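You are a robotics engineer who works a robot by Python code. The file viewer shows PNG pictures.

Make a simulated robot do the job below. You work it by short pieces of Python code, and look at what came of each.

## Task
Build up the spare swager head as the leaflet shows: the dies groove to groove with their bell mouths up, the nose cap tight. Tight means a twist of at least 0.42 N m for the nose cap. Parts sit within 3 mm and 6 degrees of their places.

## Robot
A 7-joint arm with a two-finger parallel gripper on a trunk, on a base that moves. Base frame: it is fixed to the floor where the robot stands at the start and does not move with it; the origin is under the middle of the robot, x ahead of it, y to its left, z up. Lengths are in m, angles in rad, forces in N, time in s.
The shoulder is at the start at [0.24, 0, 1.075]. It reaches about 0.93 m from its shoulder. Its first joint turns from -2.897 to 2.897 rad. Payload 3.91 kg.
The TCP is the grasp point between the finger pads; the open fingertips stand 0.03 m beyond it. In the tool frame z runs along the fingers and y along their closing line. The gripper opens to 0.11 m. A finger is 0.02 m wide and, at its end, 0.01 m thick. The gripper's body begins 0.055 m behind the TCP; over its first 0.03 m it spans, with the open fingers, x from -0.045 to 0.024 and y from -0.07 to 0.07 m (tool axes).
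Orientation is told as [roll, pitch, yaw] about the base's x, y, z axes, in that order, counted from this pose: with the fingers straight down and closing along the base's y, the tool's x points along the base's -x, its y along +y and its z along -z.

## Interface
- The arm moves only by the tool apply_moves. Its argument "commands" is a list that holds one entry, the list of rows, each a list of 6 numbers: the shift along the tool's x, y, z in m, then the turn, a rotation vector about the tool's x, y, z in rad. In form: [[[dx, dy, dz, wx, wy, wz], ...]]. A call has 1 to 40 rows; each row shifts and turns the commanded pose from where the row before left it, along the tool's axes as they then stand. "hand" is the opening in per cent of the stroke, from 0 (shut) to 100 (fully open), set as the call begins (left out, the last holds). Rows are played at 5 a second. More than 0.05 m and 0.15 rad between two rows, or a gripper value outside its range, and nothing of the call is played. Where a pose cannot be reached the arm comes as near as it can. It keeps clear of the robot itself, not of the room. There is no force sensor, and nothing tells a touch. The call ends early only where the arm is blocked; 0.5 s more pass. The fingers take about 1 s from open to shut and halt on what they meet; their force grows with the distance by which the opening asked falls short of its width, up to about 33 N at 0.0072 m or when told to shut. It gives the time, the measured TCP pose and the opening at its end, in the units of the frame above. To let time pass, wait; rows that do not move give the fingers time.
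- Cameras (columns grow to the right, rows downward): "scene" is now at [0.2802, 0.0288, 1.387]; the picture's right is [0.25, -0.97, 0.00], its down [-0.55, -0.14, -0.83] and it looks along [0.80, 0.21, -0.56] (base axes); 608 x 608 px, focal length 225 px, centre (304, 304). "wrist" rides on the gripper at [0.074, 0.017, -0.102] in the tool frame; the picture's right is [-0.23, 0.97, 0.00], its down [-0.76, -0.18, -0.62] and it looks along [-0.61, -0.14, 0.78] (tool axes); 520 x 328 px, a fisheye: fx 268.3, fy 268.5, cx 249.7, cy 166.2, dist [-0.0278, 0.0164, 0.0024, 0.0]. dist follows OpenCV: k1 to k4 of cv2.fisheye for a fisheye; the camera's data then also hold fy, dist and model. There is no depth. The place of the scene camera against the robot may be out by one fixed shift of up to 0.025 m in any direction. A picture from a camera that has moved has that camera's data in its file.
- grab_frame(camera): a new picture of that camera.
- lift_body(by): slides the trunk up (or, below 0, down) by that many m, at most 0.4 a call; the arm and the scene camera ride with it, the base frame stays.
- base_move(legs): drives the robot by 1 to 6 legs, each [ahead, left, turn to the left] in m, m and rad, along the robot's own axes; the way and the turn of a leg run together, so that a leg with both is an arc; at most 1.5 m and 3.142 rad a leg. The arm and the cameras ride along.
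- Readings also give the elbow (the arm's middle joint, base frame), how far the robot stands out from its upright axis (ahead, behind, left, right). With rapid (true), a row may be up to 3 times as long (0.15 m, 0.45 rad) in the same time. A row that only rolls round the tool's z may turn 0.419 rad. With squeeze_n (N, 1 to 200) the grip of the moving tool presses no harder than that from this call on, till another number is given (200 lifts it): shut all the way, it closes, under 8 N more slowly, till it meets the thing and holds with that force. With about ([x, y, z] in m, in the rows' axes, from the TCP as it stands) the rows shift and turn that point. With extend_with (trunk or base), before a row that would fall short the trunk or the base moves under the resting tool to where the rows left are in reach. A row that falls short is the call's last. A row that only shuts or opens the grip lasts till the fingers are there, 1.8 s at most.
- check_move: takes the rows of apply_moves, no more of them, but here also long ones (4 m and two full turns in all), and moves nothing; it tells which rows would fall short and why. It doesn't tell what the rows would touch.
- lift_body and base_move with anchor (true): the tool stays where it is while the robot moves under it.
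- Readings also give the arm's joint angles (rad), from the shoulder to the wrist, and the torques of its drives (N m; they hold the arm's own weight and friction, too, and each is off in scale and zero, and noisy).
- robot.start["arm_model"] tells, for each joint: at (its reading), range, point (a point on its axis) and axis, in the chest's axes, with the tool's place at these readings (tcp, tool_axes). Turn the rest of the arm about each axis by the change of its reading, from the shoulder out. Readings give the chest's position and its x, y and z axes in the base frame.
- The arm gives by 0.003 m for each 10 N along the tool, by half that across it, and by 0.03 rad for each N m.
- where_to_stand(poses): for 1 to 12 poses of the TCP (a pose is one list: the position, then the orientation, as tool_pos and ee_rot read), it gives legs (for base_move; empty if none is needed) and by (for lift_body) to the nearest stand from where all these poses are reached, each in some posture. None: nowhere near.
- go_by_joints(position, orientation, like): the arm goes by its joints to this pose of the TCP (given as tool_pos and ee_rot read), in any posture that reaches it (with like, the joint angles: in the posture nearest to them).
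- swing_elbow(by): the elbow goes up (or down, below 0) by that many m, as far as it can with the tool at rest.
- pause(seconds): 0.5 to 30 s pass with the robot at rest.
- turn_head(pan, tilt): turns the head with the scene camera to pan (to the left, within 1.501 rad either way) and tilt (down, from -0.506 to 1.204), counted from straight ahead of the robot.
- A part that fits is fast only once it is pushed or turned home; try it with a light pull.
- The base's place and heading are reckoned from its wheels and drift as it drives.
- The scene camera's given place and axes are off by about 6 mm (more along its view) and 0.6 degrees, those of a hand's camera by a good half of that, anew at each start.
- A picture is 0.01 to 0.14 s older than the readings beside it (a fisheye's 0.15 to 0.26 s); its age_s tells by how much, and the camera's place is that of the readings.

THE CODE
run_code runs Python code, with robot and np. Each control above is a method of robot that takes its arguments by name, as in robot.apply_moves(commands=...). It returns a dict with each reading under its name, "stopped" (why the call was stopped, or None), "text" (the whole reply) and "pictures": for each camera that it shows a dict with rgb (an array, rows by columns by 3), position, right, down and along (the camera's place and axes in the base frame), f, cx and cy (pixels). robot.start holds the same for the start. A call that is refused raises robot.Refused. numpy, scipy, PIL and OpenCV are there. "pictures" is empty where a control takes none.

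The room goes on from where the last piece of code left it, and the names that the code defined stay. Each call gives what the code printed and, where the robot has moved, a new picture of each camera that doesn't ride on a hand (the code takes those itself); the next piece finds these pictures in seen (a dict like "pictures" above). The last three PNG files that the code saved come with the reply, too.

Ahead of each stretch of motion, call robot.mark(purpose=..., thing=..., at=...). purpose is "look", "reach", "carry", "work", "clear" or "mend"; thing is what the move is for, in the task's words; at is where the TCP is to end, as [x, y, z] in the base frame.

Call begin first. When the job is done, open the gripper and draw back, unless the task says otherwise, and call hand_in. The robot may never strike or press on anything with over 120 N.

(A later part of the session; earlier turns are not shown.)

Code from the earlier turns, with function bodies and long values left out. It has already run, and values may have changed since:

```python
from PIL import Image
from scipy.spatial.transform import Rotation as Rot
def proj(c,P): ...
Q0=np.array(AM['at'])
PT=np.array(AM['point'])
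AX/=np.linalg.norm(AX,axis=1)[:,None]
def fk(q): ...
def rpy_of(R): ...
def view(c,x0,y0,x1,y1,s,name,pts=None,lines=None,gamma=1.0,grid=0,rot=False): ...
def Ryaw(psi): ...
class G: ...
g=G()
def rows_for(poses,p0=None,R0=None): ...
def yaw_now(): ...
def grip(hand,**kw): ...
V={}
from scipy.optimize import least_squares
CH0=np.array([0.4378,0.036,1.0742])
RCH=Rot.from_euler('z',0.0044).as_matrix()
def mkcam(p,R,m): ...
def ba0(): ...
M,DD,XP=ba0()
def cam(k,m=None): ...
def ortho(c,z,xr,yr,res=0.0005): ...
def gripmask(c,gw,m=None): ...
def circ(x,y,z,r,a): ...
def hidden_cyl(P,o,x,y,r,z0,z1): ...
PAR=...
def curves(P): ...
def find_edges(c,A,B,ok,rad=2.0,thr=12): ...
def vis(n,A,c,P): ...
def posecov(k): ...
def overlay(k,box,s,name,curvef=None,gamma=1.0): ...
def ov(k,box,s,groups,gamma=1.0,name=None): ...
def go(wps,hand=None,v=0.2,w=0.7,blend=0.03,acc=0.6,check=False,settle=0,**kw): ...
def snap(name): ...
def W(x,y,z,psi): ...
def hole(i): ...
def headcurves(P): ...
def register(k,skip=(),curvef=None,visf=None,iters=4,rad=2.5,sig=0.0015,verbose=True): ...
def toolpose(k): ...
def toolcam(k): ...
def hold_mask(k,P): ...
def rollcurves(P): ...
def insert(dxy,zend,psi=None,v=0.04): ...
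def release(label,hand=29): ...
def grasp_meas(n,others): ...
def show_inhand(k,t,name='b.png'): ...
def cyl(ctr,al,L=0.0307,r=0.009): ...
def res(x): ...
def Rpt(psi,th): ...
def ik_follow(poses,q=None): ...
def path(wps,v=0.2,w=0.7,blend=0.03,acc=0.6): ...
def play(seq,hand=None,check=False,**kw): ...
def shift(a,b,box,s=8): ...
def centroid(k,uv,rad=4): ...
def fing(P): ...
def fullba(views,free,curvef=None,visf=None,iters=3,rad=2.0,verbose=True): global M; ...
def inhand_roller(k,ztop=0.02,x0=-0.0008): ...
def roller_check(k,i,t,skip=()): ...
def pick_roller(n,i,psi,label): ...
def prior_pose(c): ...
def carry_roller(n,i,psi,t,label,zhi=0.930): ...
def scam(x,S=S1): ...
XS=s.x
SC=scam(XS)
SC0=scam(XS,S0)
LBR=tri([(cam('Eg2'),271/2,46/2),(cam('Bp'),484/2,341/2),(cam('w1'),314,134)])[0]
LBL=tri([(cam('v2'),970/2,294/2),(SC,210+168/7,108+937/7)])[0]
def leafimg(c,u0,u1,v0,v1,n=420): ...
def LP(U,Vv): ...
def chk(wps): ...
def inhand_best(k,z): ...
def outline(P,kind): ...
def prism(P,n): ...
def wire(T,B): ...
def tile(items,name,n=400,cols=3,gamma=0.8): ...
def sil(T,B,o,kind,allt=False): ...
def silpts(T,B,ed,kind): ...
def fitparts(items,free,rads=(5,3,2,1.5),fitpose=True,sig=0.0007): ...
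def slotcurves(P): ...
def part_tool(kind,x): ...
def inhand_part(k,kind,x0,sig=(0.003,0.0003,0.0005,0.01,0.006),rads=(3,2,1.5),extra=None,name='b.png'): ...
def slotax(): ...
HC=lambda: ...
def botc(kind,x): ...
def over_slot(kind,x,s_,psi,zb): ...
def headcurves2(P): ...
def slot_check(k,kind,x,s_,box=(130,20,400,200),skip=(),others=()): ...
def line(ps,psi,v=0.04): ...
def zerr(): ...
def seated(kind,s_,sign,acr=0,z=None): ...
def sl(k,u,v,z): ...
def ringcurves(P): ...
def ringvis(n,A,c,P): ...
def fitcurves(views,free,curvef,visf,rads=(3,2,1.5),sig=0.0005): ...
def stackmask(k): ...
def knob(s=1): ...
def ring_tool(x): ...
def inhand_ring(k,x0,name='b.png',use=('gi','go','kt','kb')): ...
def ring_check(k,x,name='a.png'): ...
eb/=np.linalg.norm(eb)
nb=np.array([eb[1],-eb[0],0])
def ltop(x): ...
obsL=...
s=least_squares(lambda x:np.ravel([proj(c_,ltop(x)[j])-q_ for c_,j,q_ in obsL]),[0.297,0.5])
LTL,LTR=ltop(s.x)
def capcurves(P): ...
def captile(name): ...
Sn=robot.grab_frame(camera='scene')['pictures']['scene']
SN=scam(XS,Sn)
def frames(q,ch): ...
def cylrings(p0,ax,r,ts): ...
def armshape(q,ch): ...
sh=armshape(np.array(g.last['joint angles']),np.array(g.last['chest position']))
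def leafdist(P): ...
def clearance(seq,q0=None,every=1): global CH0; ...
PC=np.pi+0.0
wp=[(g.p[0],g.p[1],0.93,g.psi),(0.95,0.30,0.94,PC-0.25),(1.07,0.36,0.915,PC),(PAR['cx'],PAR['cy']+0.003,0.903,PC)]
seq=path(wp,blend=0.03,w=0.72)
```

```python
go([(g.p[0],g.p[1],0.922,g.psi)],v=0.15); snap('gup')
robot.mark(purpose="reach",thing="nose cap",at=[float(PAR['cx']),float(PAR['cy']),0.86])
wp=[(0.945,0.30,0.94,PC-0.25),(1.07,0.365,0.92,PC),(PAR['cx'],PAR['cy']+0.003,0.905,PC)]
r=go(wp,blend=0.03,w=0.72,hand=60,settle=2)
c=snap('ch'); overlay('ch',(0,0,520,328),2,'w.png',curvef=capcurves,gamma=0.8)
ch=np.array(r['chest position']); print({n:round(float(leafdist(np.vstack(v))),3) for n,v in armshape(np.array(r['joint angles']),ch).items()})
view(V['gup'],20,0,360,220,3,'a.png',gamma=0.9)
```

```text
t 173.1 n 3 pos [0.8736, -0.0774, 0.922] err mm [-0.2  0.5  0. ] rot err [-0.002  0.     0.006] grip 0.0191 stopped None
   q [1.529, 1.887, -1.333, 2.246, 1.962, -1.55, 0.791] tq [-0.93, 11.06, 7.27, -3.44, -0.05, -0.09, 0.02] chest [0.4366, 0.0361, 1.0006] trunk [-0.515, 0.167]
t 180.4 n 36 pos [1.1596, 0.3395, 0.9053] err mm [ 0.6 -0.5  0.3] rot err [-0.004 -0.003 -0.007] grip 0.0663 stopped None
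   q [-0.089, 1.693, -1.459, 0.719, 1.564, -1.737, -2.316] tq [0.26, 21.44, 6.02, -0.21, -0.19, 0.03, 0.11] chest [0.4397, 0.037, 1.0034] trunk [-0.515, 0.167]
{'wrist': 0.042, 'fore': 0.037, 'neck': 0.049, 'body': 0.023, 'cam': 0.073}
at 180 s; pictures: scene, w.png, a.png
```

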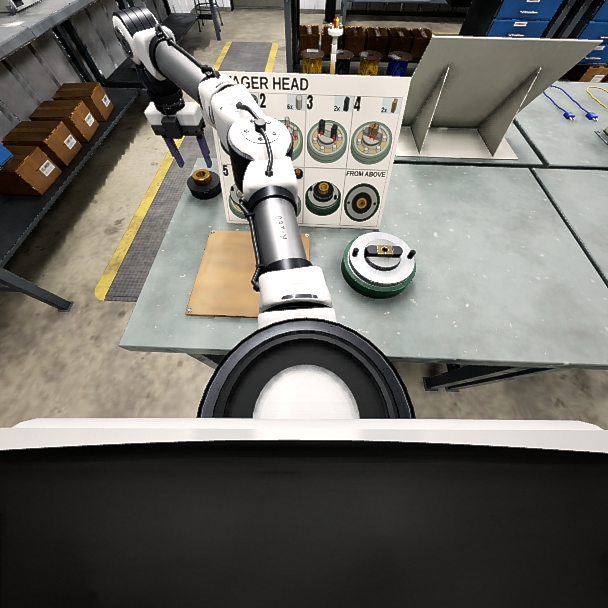

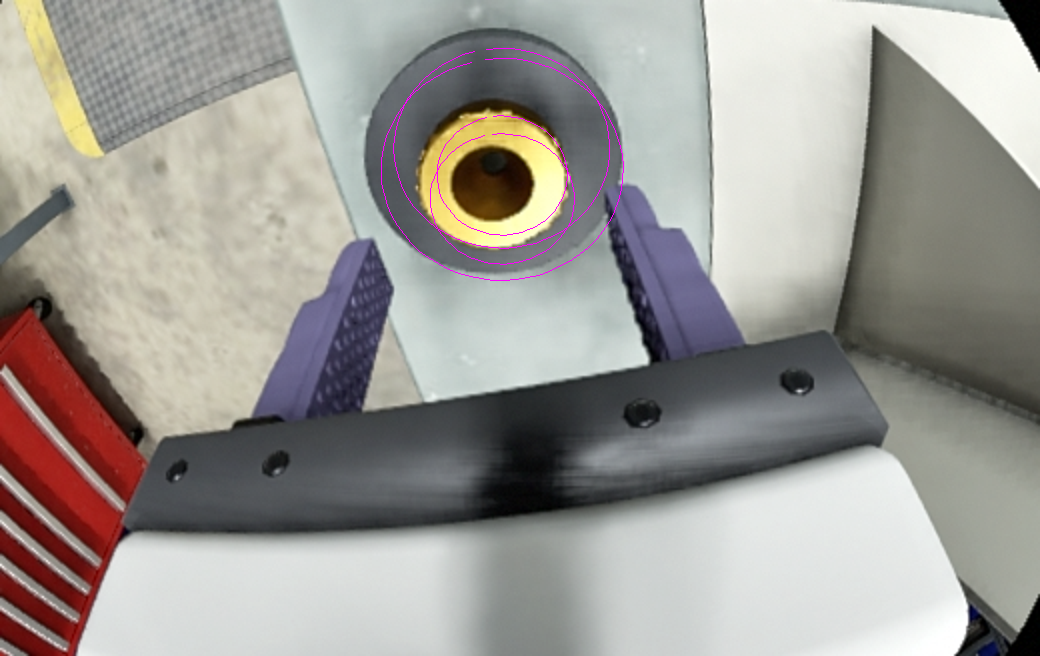

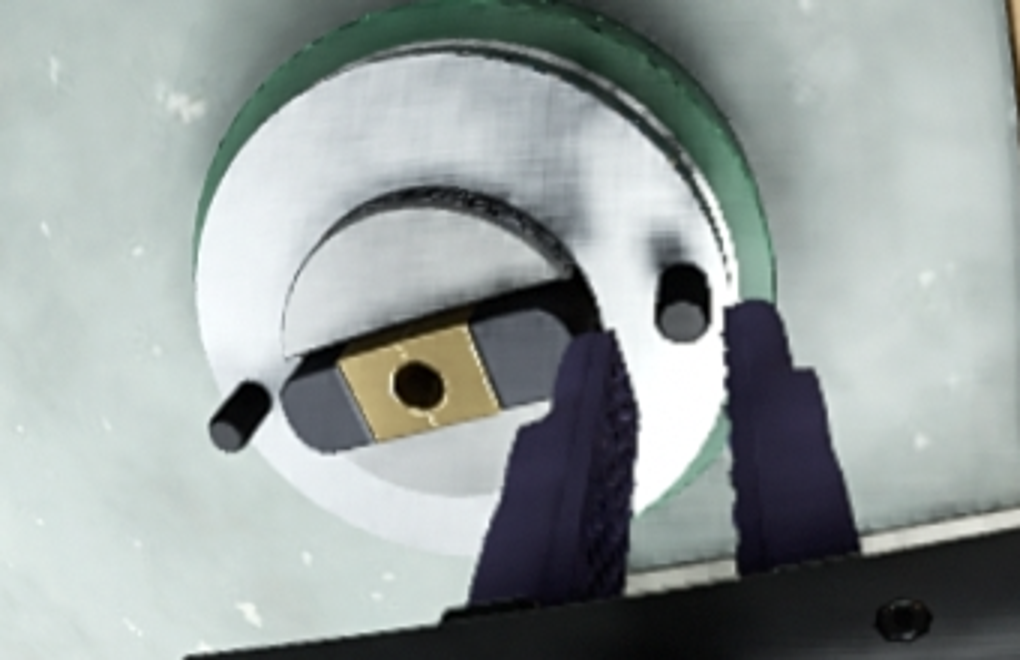

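```python
overlay('ch',(150,0,350,170),5,'a.png',curvef=capcurves,gamma=0.7)
Image.fromarray(V['ch']['rgb']).resize((1040,656),Image.LANCZOS).save('b.png') if 'rgb' in V['ch'] else print(V['ch'].keys())
captile('c.png')
print(toolpose('ch'), DD['ch'])
```

```text
(array([1.159 , 0.34  , 0.9054]), array([[ 1.    , -0.006 ,  0.0021],
       [-0.006 , -1.    , -0.004 ],
       [ 0.0022,  0.0039, -1.    ]])) [0. 0. 0. 0. 0. 0.]
at 180 s; pictures: a.png, b.png, c.png
```

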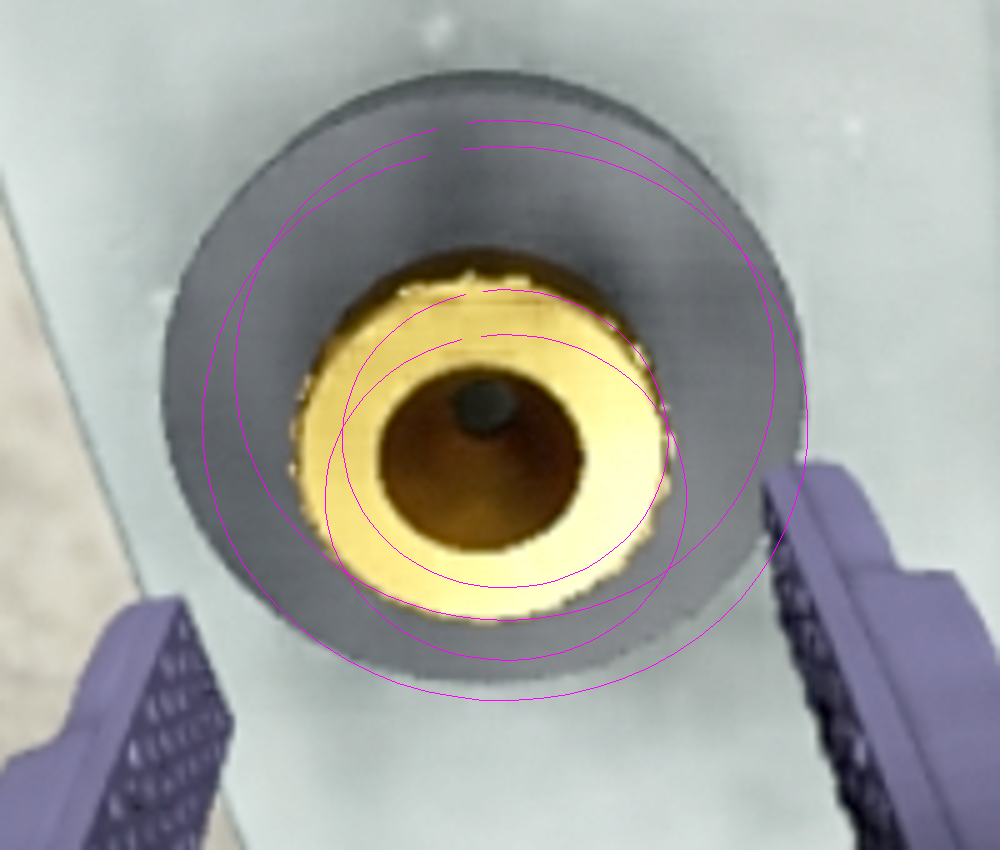

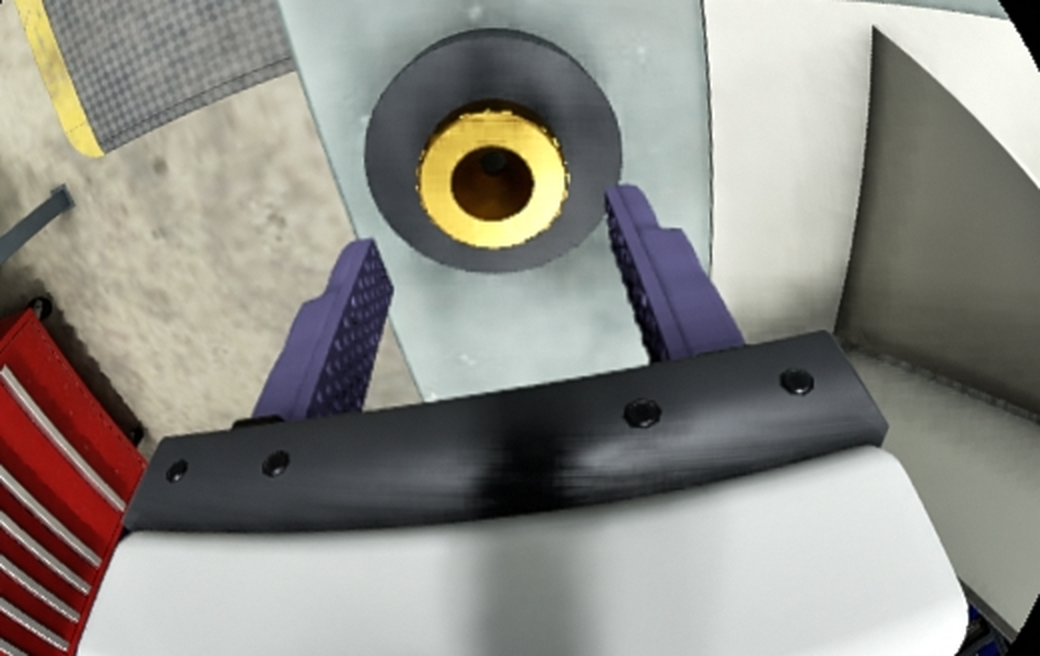

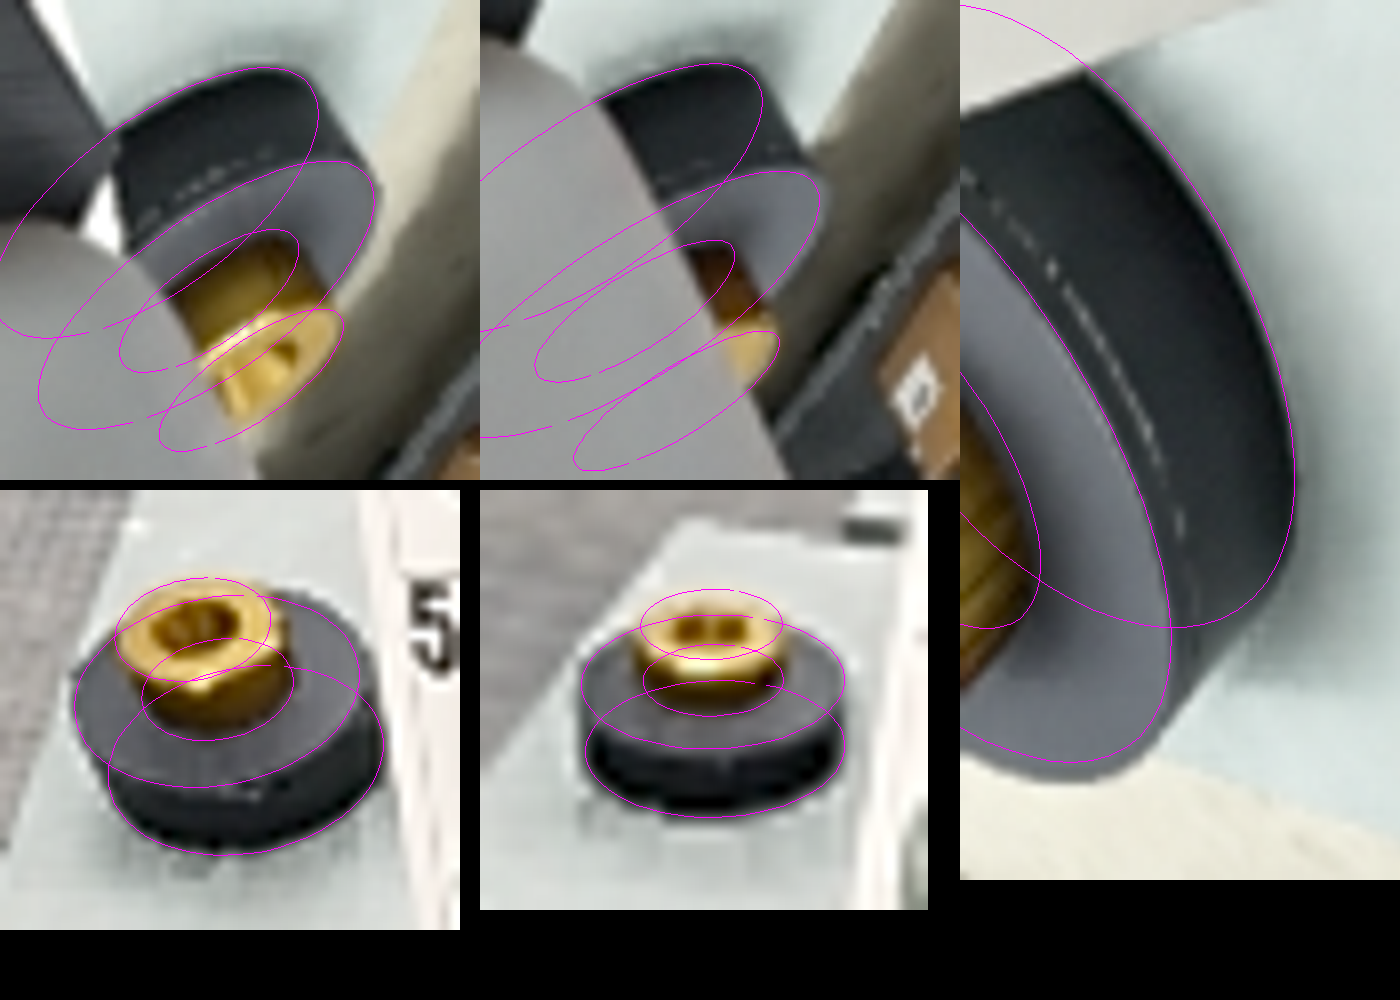

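```python
PAR.update(cx=1.1640,cy=0.3385,cr=0.0475,cz0=0.801,cz1=0.828,cn=0.0250,cz2=0.848,cb=0.0135)
def capcurves(P):
    a=np.linspace(0,2*np.pi,90,endpoint=False); C={}
    for n,z,r_ in(('c0',P['cz0'],P['cr']),('c1',P['cz1'],P['cr']),('n1',P['cz1'],P['cn']),('n2',P['cz2'],P['cn']),('nb',P['cz2'],P['cb'])): C[n]=(circ(P['cx'],P['cy'],z,r_,a),circ(P['cx'],P['cy'],z,r_,a+1e-3))
    return C
def capvis(n,A,c,P):
    o=c['position']; ctr=A.mean(0)
    facing=((A[:,:2]-ctr[:2])*(o[:2]-A[:,:2])).sum(1)/np.linalg.norm(A[:,:2]-ctr[:2],axis=1)/np.linalg.norm(o[:2]-A[:,:2],axis=1)
    ok=np.ones(len(A),bool)
    if n in('c0','n1'): ok=facing>0.5
    if n=='c1': ok&=~hidden_cyl(A,o,P['cx'],P['cy'],P['cn']+0.002,P['cz1'],P['cz2']+0.002)
    return ok
im=Image.new('RGB',(1000,850)); overlay('ch',(150,0,350,170),5,'a.png',curvef=capcurves,gamma=0.7)
captile('c.png')
```

```text
at 180 s; pictures: a.png, c.png
```

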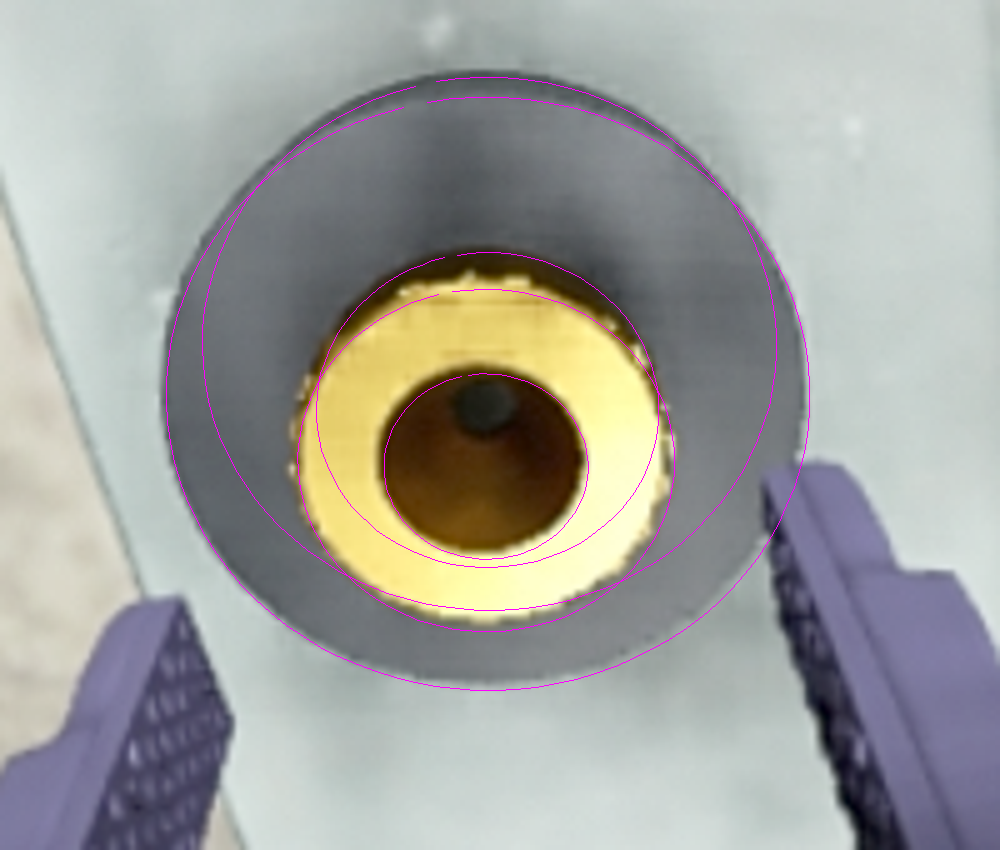

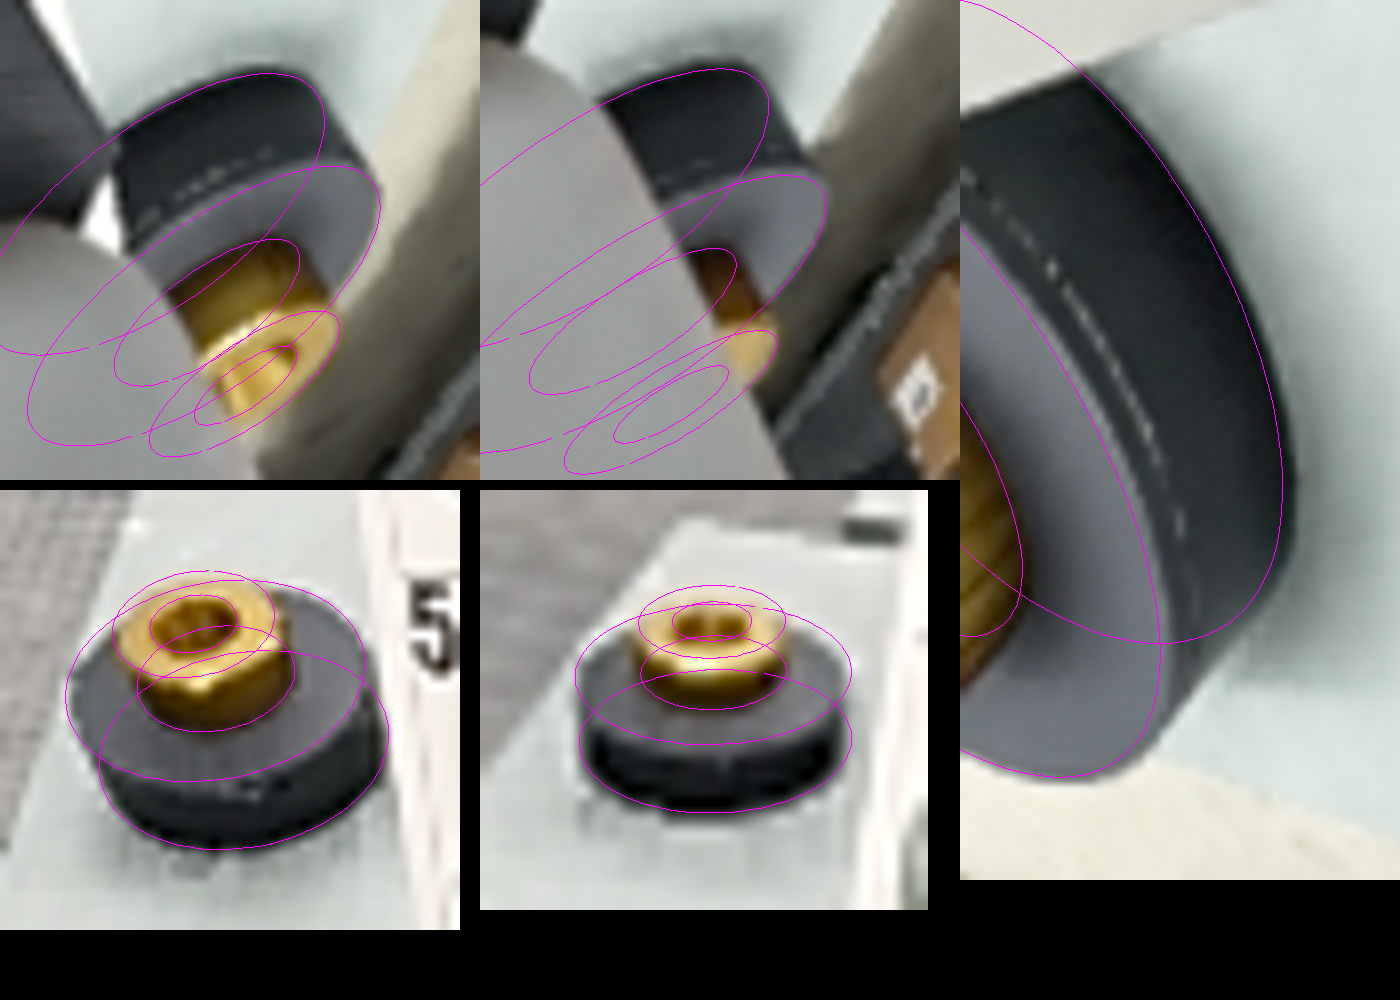

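```python
DDs={k:DD[k].copy() for k in ('ch','Ag','v3b','f0')}
PAR.update(cx=1.1648,cy=0.339)
def capvis2(n,A,c,P):
    ok=capvis(n,A,c,P)
    u=proj(c,A)
    if c['position'][0]<1.1:   # older side views: keep clear of what hides the cap
        if abs(c['position'][1]-cam('Ag')['position'][1])<0.01: ok&=(u[:,1]>115)&(u[:,0]>3)
        else: ok&=((u[:,0]-430)*8>110+((u[:,1]-195)*8-200)*0.62)
    return ok
fitcurves(['ch','Ag','v3b'],['cx','cy','cr','cz1','cn','cz2','cb'],capcurves,capvis2,rads=(3,2,1.5),sig=0.001)
overlay('ch',(150,0,350,170),5,'a.png',curvef=capcurves,gamma=0.7)
captile('c.png')
for k in DDs: print(k,((DD[k]-DDs[k])*1000).round(1))
```

```text
ch [-1.2  0.1  0.9] {'c0': (11, 0.05), 'c1': (79, 0.14), 'n1': (21, 0.88), 'n2': (80, 0.22), 'nb': (90, 0.06)}
Ag [ 0.9 -0.5  0.5] {'c0': (10, 0.06), 'c1': (33, 0.14), 'n1': (10, 0.21)}
v3b [0.4 0.3 0.7] {'c0': (9, 0.11), 'c1': (31, 0.07), 'n1': (7, 0.15), 'n2': (34, 0.23), 'nb': (22, 0.12)}
{'cx': 1.1636, 'cy': 0.3391, 'cr': 0.0479, 'cz1': 0.8276, 'cn': 0.0242, 'cz2': 0.848, 'cb': 0.0137}
ch [-1.2  0.1  0.9 -0.   0.1 -0. ]
Ag [ 0.9 -0.5  0.5 -0.1 -0.1 -0.2]
v3b [ 0.4  0.3  0.7  0.2 -0.2 -0. ]
f0 [0. 0. 0. 0. 0. 0.]
at 180 s; pictures: a.png, c.png
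```

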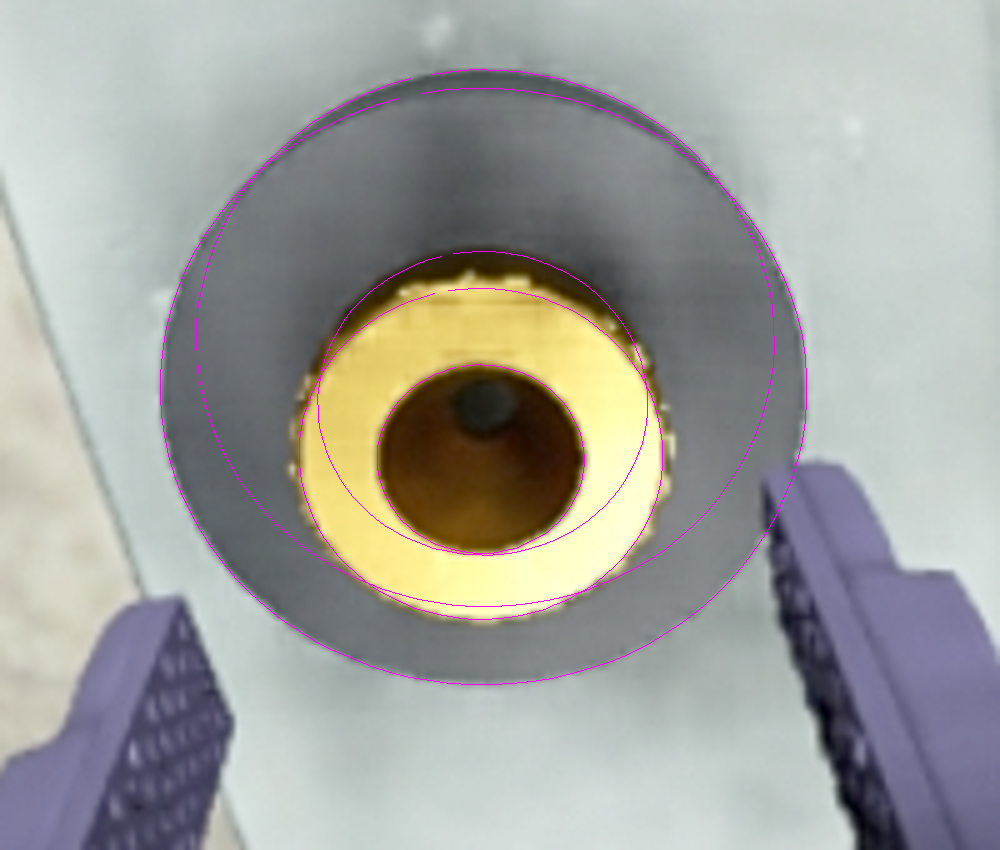

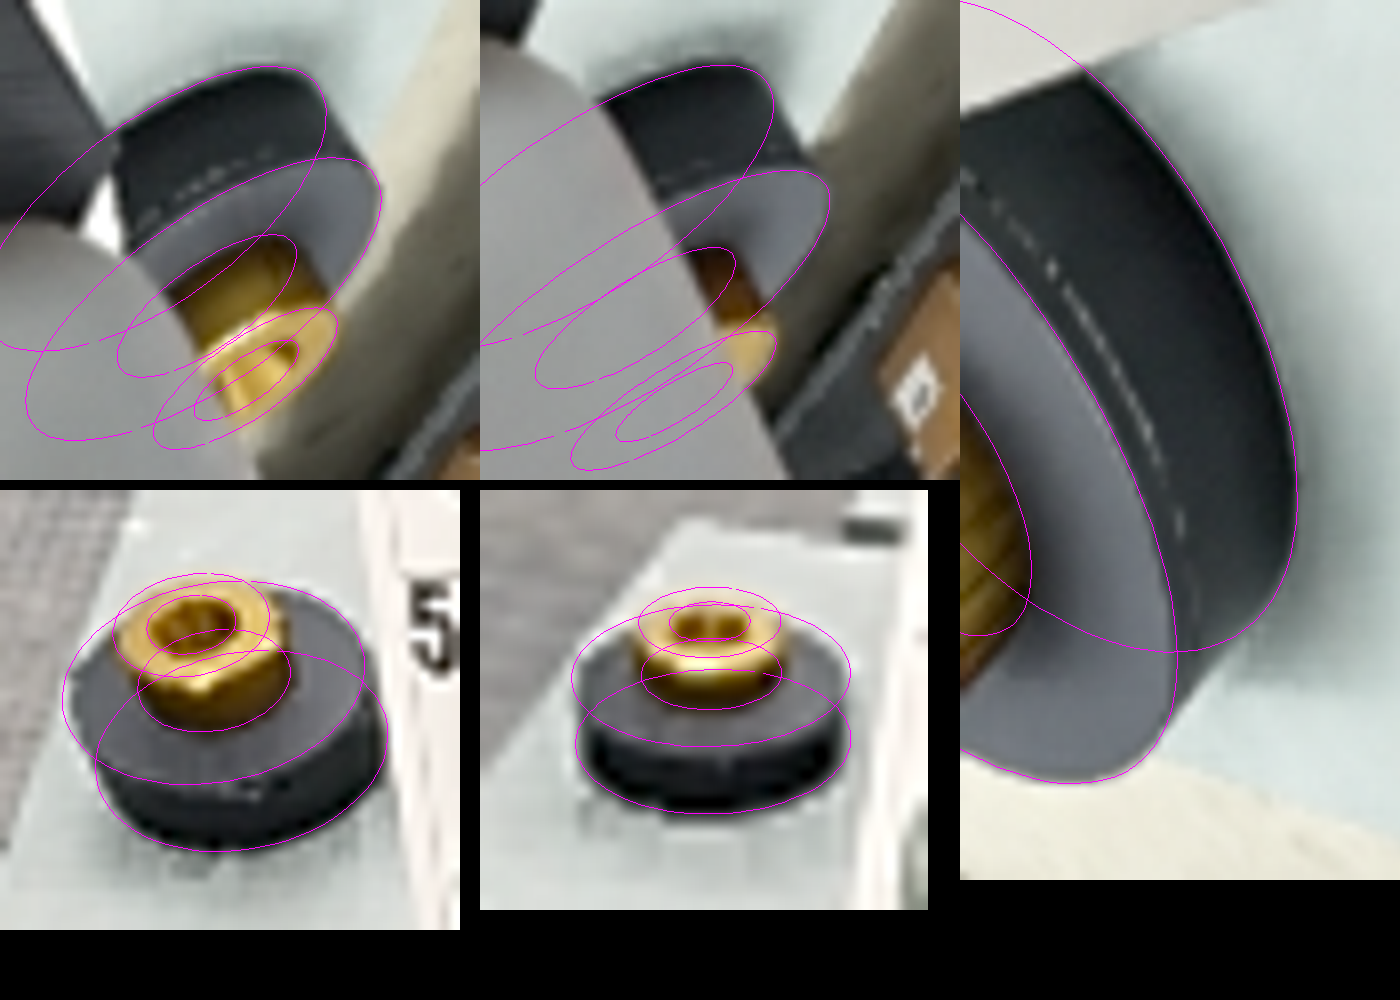

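```python
tp,tR=toolpose('ch')
d=np.array([PAR['cx'],PAR['cy']])-tp[:2]-tR[:2,2]*0.045
tgt=np.r_[g.p[:2]+d,0.8598]; print(d,tgt)
wps=[(tgt[0],tgt[1],0.885,np.pi),(tgt[0],tgt[1],tgt[2],np.pi)]
print(go(wps,v=0.08,check=True))
print(clearance(path(wps,0.08)))
```

```text
[ 0.0057 -0.0008] [1.1647 0.3392 0.8598]
every row is in reach
[1.162 0.34  0.896 3.142] [-0.08  1.68 -1.46  0.73  1.56 -1.72 -2.32] {'wrist': np.float64(0.037), 'fore': np.float64(0.031), 'neck': np.float64(0.049), 'body': np.float64(0.021), 'cam': np.float64(0.077)}
[1.164 0.339 0.881 3.142] [-0.08  1.66 -1.47  0.72  1.55 -1.7  -2.33] {'wrist': np.float64(0.032), 'fore': np.float64(0.024), 'neck': np.float64(0.048), 'body': np.float64(0.021), 'cam': np.float64(0.084)}
[1.165 0.339 0.867 3.142] [-0.08  1.64 -1.48  0.74  1.55 -1.68 -2.32] {'wrist': np.float64(0.029), 'fore': np.float64(0.017), 'neck': np.float64(0.048), 'body': np.float64(0.022), 'cam': np.float64(0.09)}
[1.165 0.339 0.86  3.142] [-0.07  1.63 -1.48  0.74  1.54 -1.68 -2.32] {'wrist': np.float64(0.028), 'fore': np.float64(0.015), 'neck': np.float64(0.049), 'body': np.float64(0.023), 'cam': np.float64(0.093)}
[[-0.083   1.6788 -1.4617  0.7265  1.5614 -1.7238 -2.3224]
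 [-0.0841  1.6595 -1.4696  0.7213  1.5535 -1.7042 -2.3284]
 [-0.0775  1.6393 -1.4764  0.7354  1.5468 -1.685  -2.3225]
 [-0.0743  1.63   -1.4795  0.7421  1.5436 -1.6761 -2.3194]]
at 180 s; pictures: scene
```

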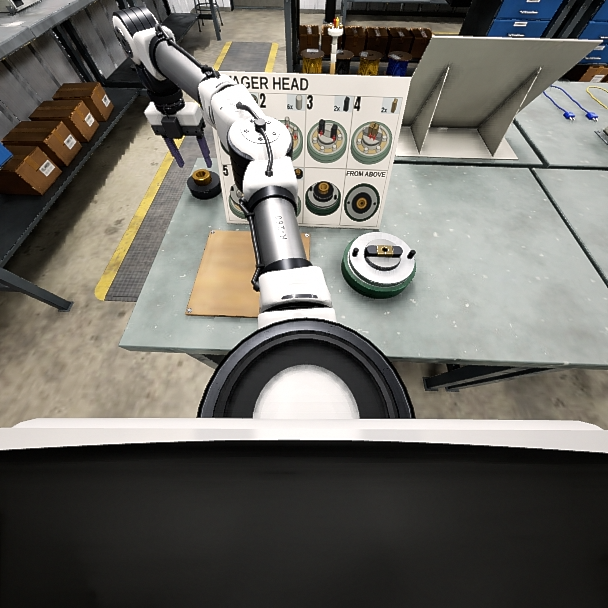

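```python
robot.mark(purpose="reach",thing="nose cap",at=[float(x) for x in tgt])
r=go(wps,v=0.07,settle=1)
c=snap('cg'); print(c.get('age_s'))
overlay('cg',(130,40,380,260),4,'a.png',curvef=capcurves,gamma=0.7)
Image.fromarray(V['cg']['rgb']).resize((1040,656),Image.LANCZOS).save('b.png')
print(r['elbow'] if 'elbow' in r else r.keys())
```

```text
t 181.8 n 5 pos [1.165, 0.3407, 0.8605] err mm [0.3 1.5 0.7] rot err [-0.004 -0.004 -0.007] grip 0.0663 stopped None
   q [-0.087, 1.651, -1.52, 0.719, 1.581, -1.665, -2.323] tq [-0.27, 21.47, 6.2, -0.25, -0.08, -0.1, -0.03] chest [0.4379, 0.0367, 1.0] trunk [-0.515, 0.167]
0.202
[0.8896, 0.1056, 1.0329]
at 182 s; pictures: scene, a.png, b.png
```

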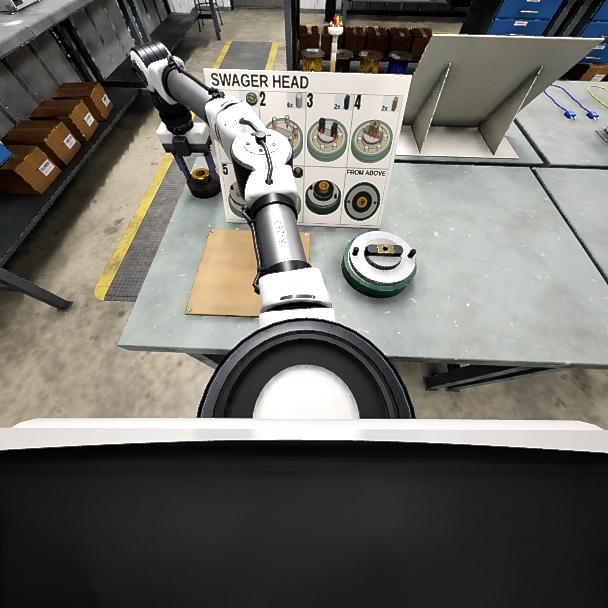

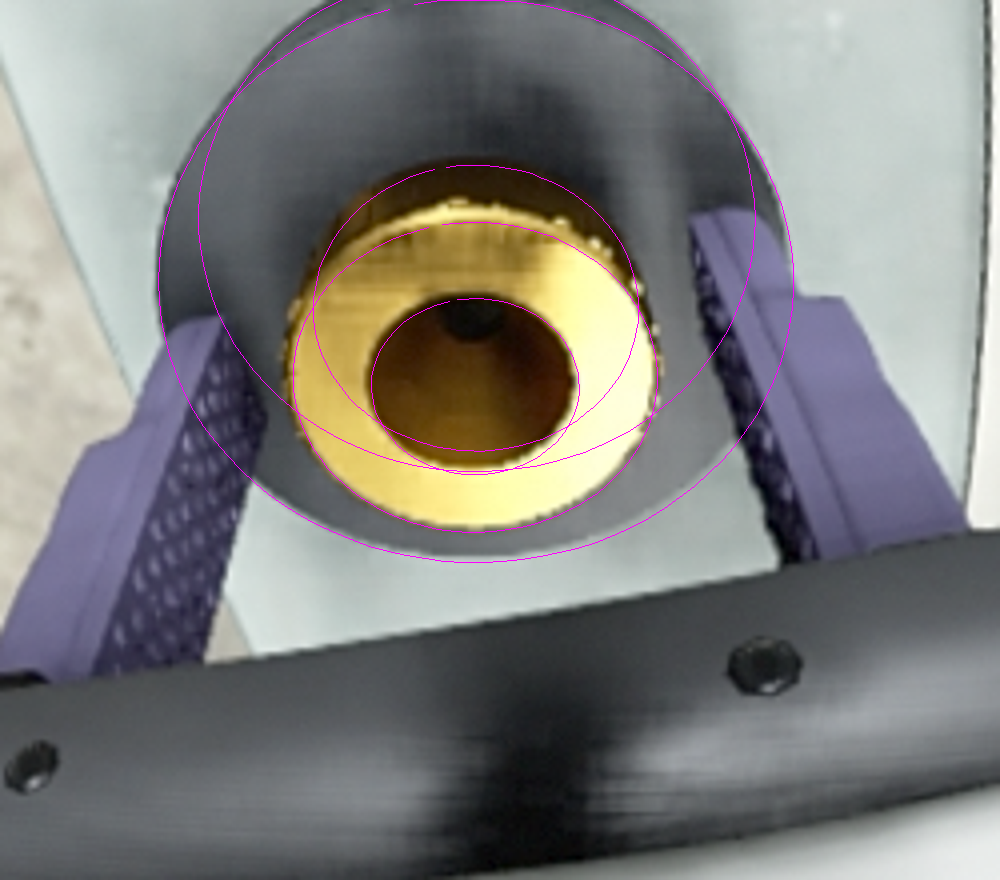

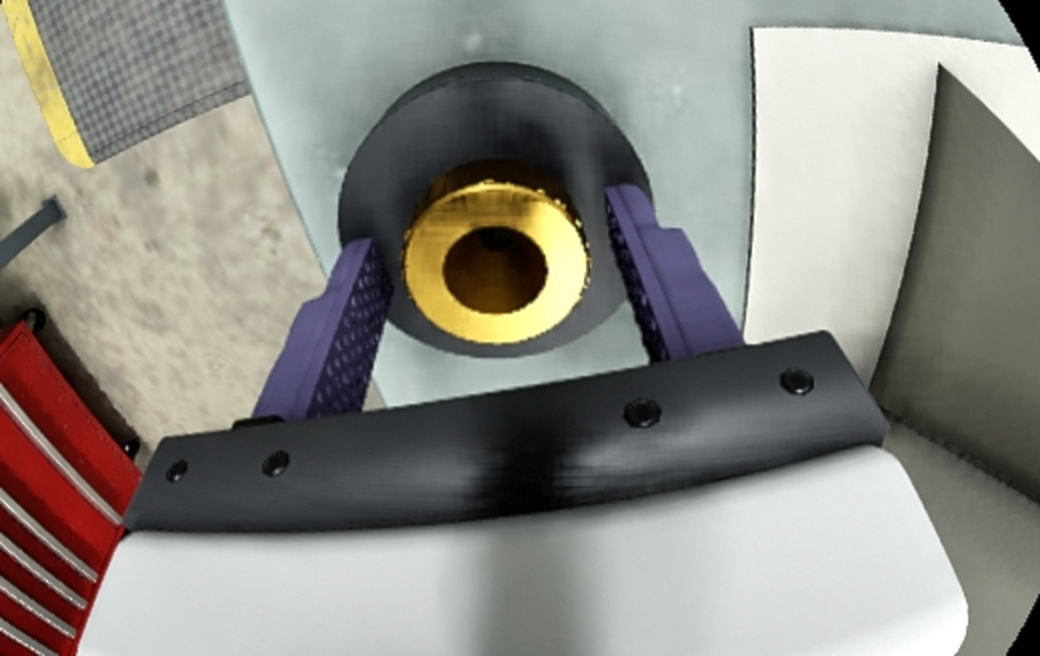

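```python
c=snap('cg')
DD['cg']=DD['ch'].copy()
fitcurves(['ch','cg','Ag','v3b'],['cx','cy','cr','cz1','cn','cz2','cb'],capcurves,capvis2,rads=(2.5,1.5),sig=0.001)
for k in('ch','cg'):
    tp,tR=toolpose(k); print(k,tp,DD[k]*1000,'nose top in tool',tR.T@(np.array([PAR['cx'],PAR['cy'],PAR['cz2']])-tp)*1000,'body top',tR.T@(np.array([PAR['cx'],PAR['cy'],PAR['cz1']])-tp)*1000)
overlay('cg',(130,20,380,220),4,'a.png',curvef=capcurves,gamma=0.7)
```

```text
ch [-0.2  0.2  0. ] {'c0': (11, 0.05), 'c1': (76, 0.14), 'n1': (21, 0.94), 'n2': (80, 0.18), 'nb': (90, 0.08)}
cg [ 0.4 -0.4 -0.3] {'c0': (13, 0.06), 'c1': (58, 0.16), 'n1': (11, 1.03), 'n2': (75, 0.15), 'nb': (90, 0.1)}
Ag [-0.2  0.   0.2] {'c0': (10, 0.05), 'c1': (33, 0.17), 'n1': (10, 0.27)}
v3b [0.  0.2 0.1] {'c0': (9, 0.07), 'c1': (32, 0.09), 'n1': (7, 0.15), 'n2': (34, 0.23), 'nb': (22, 0.13)}
{'cx': 1.1635, 'cy': 0.3393, 'cr': 0.0479, 'cz1': 0.8277, 'cn': 0.0241, 'cz2': 0.8482, 'cb': 0.0138}
ch [1.1576 0.3403 0.9064] [-1.4345  0.2853  0.9289 -0.1056  0.0467  0.0003] nose top in tool [ 5.7373  0.7167 58.2156] body top [ 5.6938  0.6339 78.6802]
cg [1.164  0.3401 0.8611] [-0.8838 -0.2912  0.6212 -0.1335  0.2476  0.0001] nose top in tool [-0.6072  0.8    12.8868] body top [-0.6768  0.7159 33.3513]
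at 182 s; pictures: a.png
```

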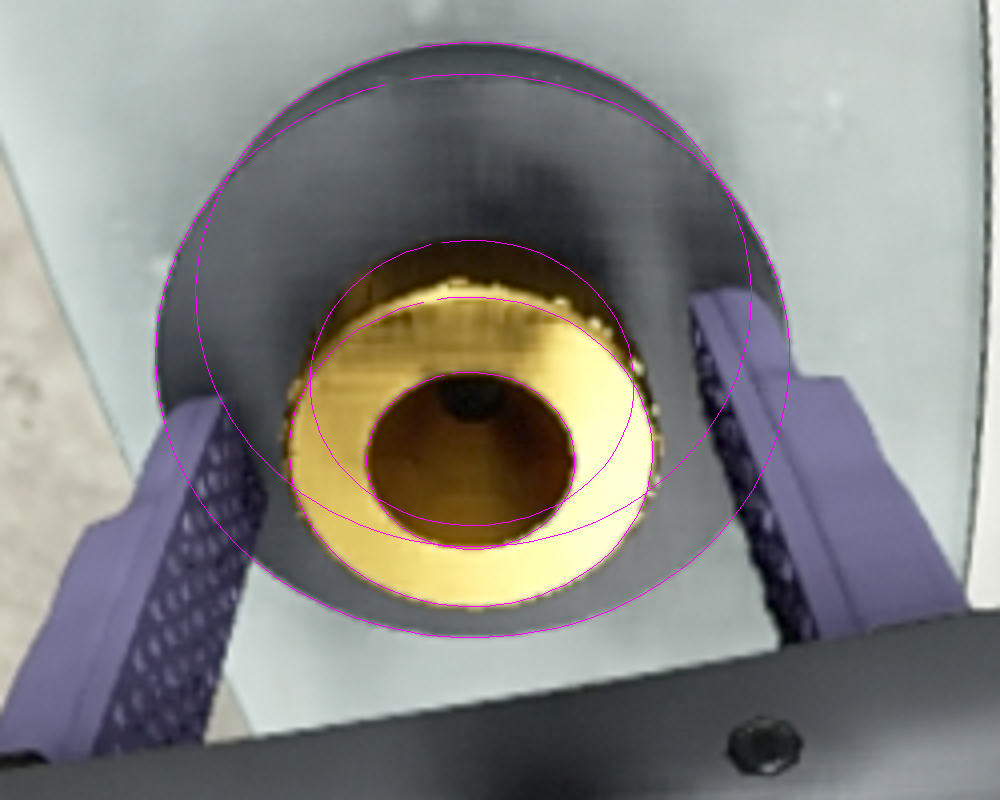

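```python
r=grip(0)
c=snap('cc')
DD['cc']=DD['cg'].copy()
overlay('cc',(130,20,380,220),4,'a.png',curvef=capcurves,gamma=0.7)
```

```text
t 183.1 n 1 pos [1.165, 0.3406, 0.8604] err mm [0.3 1.4 0.6] rot err [-0.004 -0.004 -0.007] grip 0.0494 stopped None
   q [-0.086, 1.651, -1.52, 0.721, 1.581, -1.665, -2.323] tq [-0.04, 21.82, 6.66, 0.15, 0.18, 0.32, 0.03] chest [0.4379, 0.0368, 1.0] trunk [-0.515, 0.167]
at 183 s; pictures: scene, a.png
```

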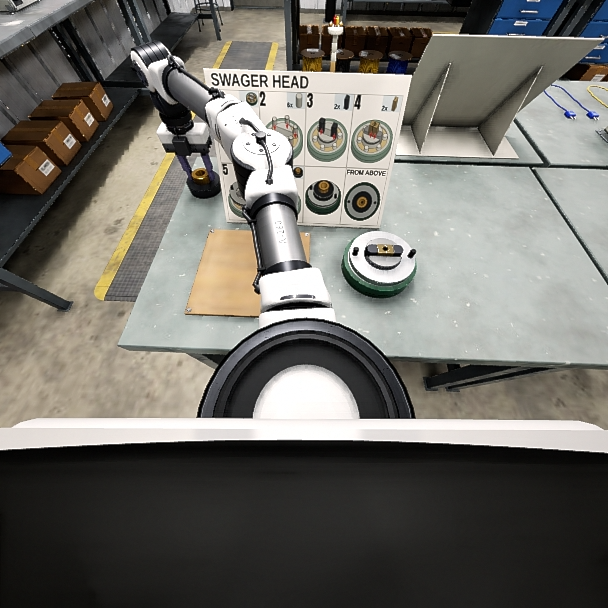

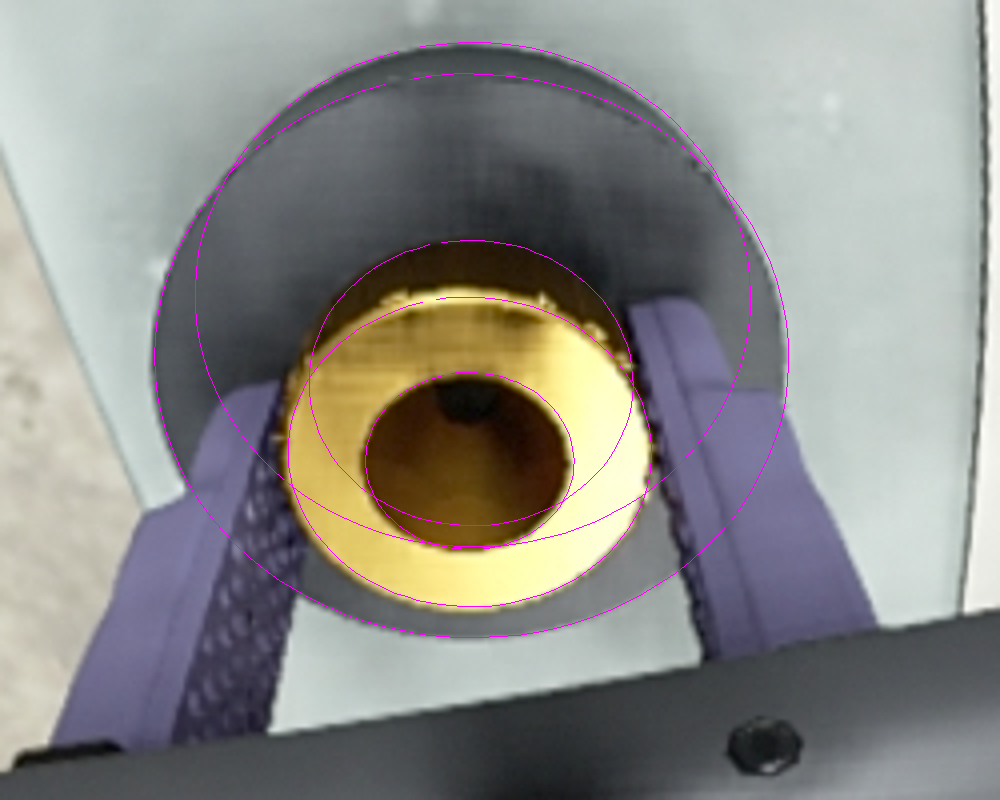

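```python
print([j['range'] for j in robot.start['arm_model']['joints']] if 'joints' in robot.start['arm_model'] else robot.start['arm_model'])
PS=np.radians(195)
wps=[(1.163,0.343,0.900,np.pi),(1.07,0.365,0.925,np.pi),(0.94,0.30,0.950,np.pi+0.03),(0.875,0.03,0.955,PS-0.05),W(PAR['hx'],PAR['hy'],0.950,PS)]
s=path(wps,v=0.2,w=0.7,blend=0.06); print(len(s))
print(play(s,check=True))
Q=clearance(s,every=2)
a=np.linspace(0,2*np.pi,24)
print([round(leafdist(np.vstack([circ(q[0],q[1],q[2]-dz,0.048,a) for dz in(0.033,0.06)])),3) for q in s])
```

```text
{'at': [1.72997, 1.7394, -1.24075, 2.00626, 1.86995, -1.79158, 0.33912], 'range': [[-2.86234, 2.86234], [-1.15192, 2.16421], [-2.56563, 2.56563], [0.03491, 2.56563], [-2.86234, 2.86234], [-2.00713, 2.00713], [-3.00197, 3.00197]], 'point': [[0.1, 0.0, 0.1], [0.1, 0.0, 0.0], [0.0831, -0.1051, 0.0181], [0.077, -0.3538, 0.0717], [0.1921, -0.3491, 0.107], [0.4175, -0.27, 0.1606], [0.4175, -0.2699, 0.0906]], 'axis': [[0.0, 0.0, -1.0], [-0.9874, 0.1585, 0.0], [-0.1562, -0.9734, 0.1679], [-0.2948, 0.2081, 0.9326], [0.9207, 0.3233, 0.2188], [0.3315, -0.9435, -0.0007], [-0.0003, 0.0007, -1.0]], 'slides': [False, False, False, False, False, False, False], 'tcp': [0.4174, -0.2699, -0.0444], 'tool_axes': [[-1.0, 0.0012, 0.0003], [0.0012, 1.0, 0.0007], [-0.0003, 0.0007, -1.0]]}
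23
every row is in reach
[1.164 0.34  0.872 3.142] [-0.09  1.67 -1.51  0.71  1.59 -1.68 -2.34] {'wrist': np.float64(0.03), 'fore': np.float64(0.022), 'neck': np.float64(0.049), 'body': np.float64(0.023), 'cam': np.float64(0.088)}
[1.152 0.346 0.902 3.142] [-0.08  1.71 -1.49  0.76  1.61 -1.72 -2.29] {'wrist': np.float64(0.043), 'fore': np.float64(0.042), 'neck': np.float64(0.054), 'body': np.float64(0.027), 'cam': np.float64(0.072)}
[1.097 0.357 0.917 3.142] [ 0.03  1.72 -1.46  1.07  1.65 -1.74 -2.08] {'wrist': np.float64(0.076), 'fore': np.float64(0.081), 'neck': np.float64(0.07), 'body': np.float64(0.039), 'cam': np.float64(0.065)}
[1.039 0.349 0.931 3.149] [ 0.14  1.73 -1.41  1.35  1.7  -1.76 -1.9 ] {'wrist': np.float64(0.111), 'fore': np.float64(0.122), 'neck': np.float64(0.093), 'body': np.float64(0.06), 'cam': np.float64(0.057)}
[0.972 0.314 0.944 3.166] [ 0.29  1.74 -1.35  1.67  1.77 -1.78 -1.74] {'wrist': np.float64(0.154), 'fore': np.float64(0.168), 'neck': np.float64(0.128), 'body': np.float64(0.114), 'cam': np.float64(0.064)}
[0.935 0.269 0.95  3.193] [ 0.43  1.74 -1.29  1.87  1.82 -1.79 -1.7 ] {'wrist': np.float64(0.18), 'fore': np.float64(0.178), 'neck': np.float64(0.152), 'body': np.float64(0.146), 'cam': np.float64(0.093)}
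[0.915 0.198 0.952 3.241] [ 0.63  1.7  -1.22  2.03  1.85 -1.82 -1.77] {'wrist': np.float64(0.195), 'fore': np.float64(0.197), 'neck': np.float64(0.167), 'body': np.float64(0.16), 'cam': np.float64(0.108)}
[0.897 0.121 0.953 3.292] [ 0.85  1.65 -1.15  2.16  1.88 -1.87 -1.91] {'wrist': np.float64(0.209), 'fore': np.float64(0.229), 'neck': np.float64(0.181), 'body': np.float64(0.171), 'cam': np.float64(0.121)}
[0.88  0.045 0.954 3.34 ] [ 1.06  1.58 -1.09  2.24  1.89 -1.93 -2.09] {'wrist': np.float64(0.221), 'fore': np.float64(0.25), 'neck': np.float64(0.193), 'body': np.float64(0.181), 'cam': np.float64(0.132)}
[ 0.874 -0.034  0.953  3.372] [ 1.25  1.51 -1.05  2.24  1.86 -2.01 -2.33] {'wrist': np.float64(0.224), 'fore': np.float64(0.258), 'neck': np.float64(0.196), 'body': np.float64(0.181), 'cam': np.float64(0.134)}
[ 0.872 -0.109  0.951  3.395] [ 1.39  1.45 -1.03  2.18  1.79 -2.08 -2.58] {'wrist': np.float64(0.223), 'fore': np.float64(0.262), 'neck': np.float64(0.194), 'body': np.float64(0.178), 'cam': np.float64(0.132)}
[ 0.872 -0.139  0.95   3.403] [ 1.44  1.43 -1.03  2.14  1.76 -2.1  -2.69] {'wrist': np.float64(0.224), 'fore': np.float64(0.264), 'neck': np.float64(0.193), 'body': np.float64(0.18), 'cam': np.float64(0.131)}
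[np.float64(0.097), np.float64(0.09), np.float64(0.082), np.float64(0.072), np.float64(0.064), np.float64(0.059), np.float64(0.052), np.float64(0.049), np.float64(0.059), np.float64(0.067), np.float64(0.075), np.float64(0.083), np.float64(0.09), np.float64(0.097), np.float64(0.104), np.float64(0.111), np.float64(0.116), np.float64(0.119), np.float64(0.119), np.float64(0.118), np.float64(0.117), np.float64(0.116), np.float64(0.116)]
at 183 s; pictures: scene
```

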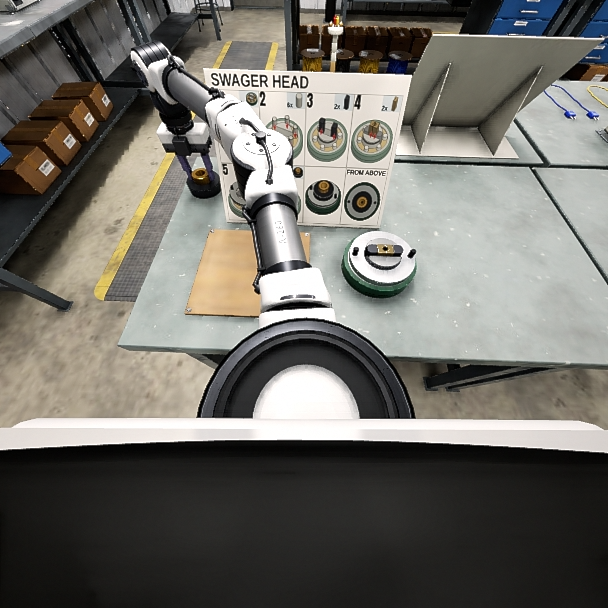

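```python
robot.mark(purpose="carry",thing="nose cap",at=[float(PAR['hx']),float(PAR['hy']),0.915])
r=play(s+[s[-1]]*2)
c=snap('cp')
Image.fromarray(V['cp']['rgb']).resize((1560,984),Image.LANCZOS).save('b.png')
```

```text
t 188.4 n 25 pos [0.8712, -0.1384, 0.9506] err mm [-0.5  0.6  0.3] rot err [ 0.003 -0.     0.001] grip 0.0494 stopped None
   q [1.58, 1.719, -1.206, 2.143, 1.902, -1.785, -2.772] tq [-0.82, 13.94, 9.98, -2.41, -0.07, -0.04, 0.06] chest [0.4381, 0.0367, 0.9996] trunk [-0.515, 0.167]
at 188 s; pictures: scene, b.png
```

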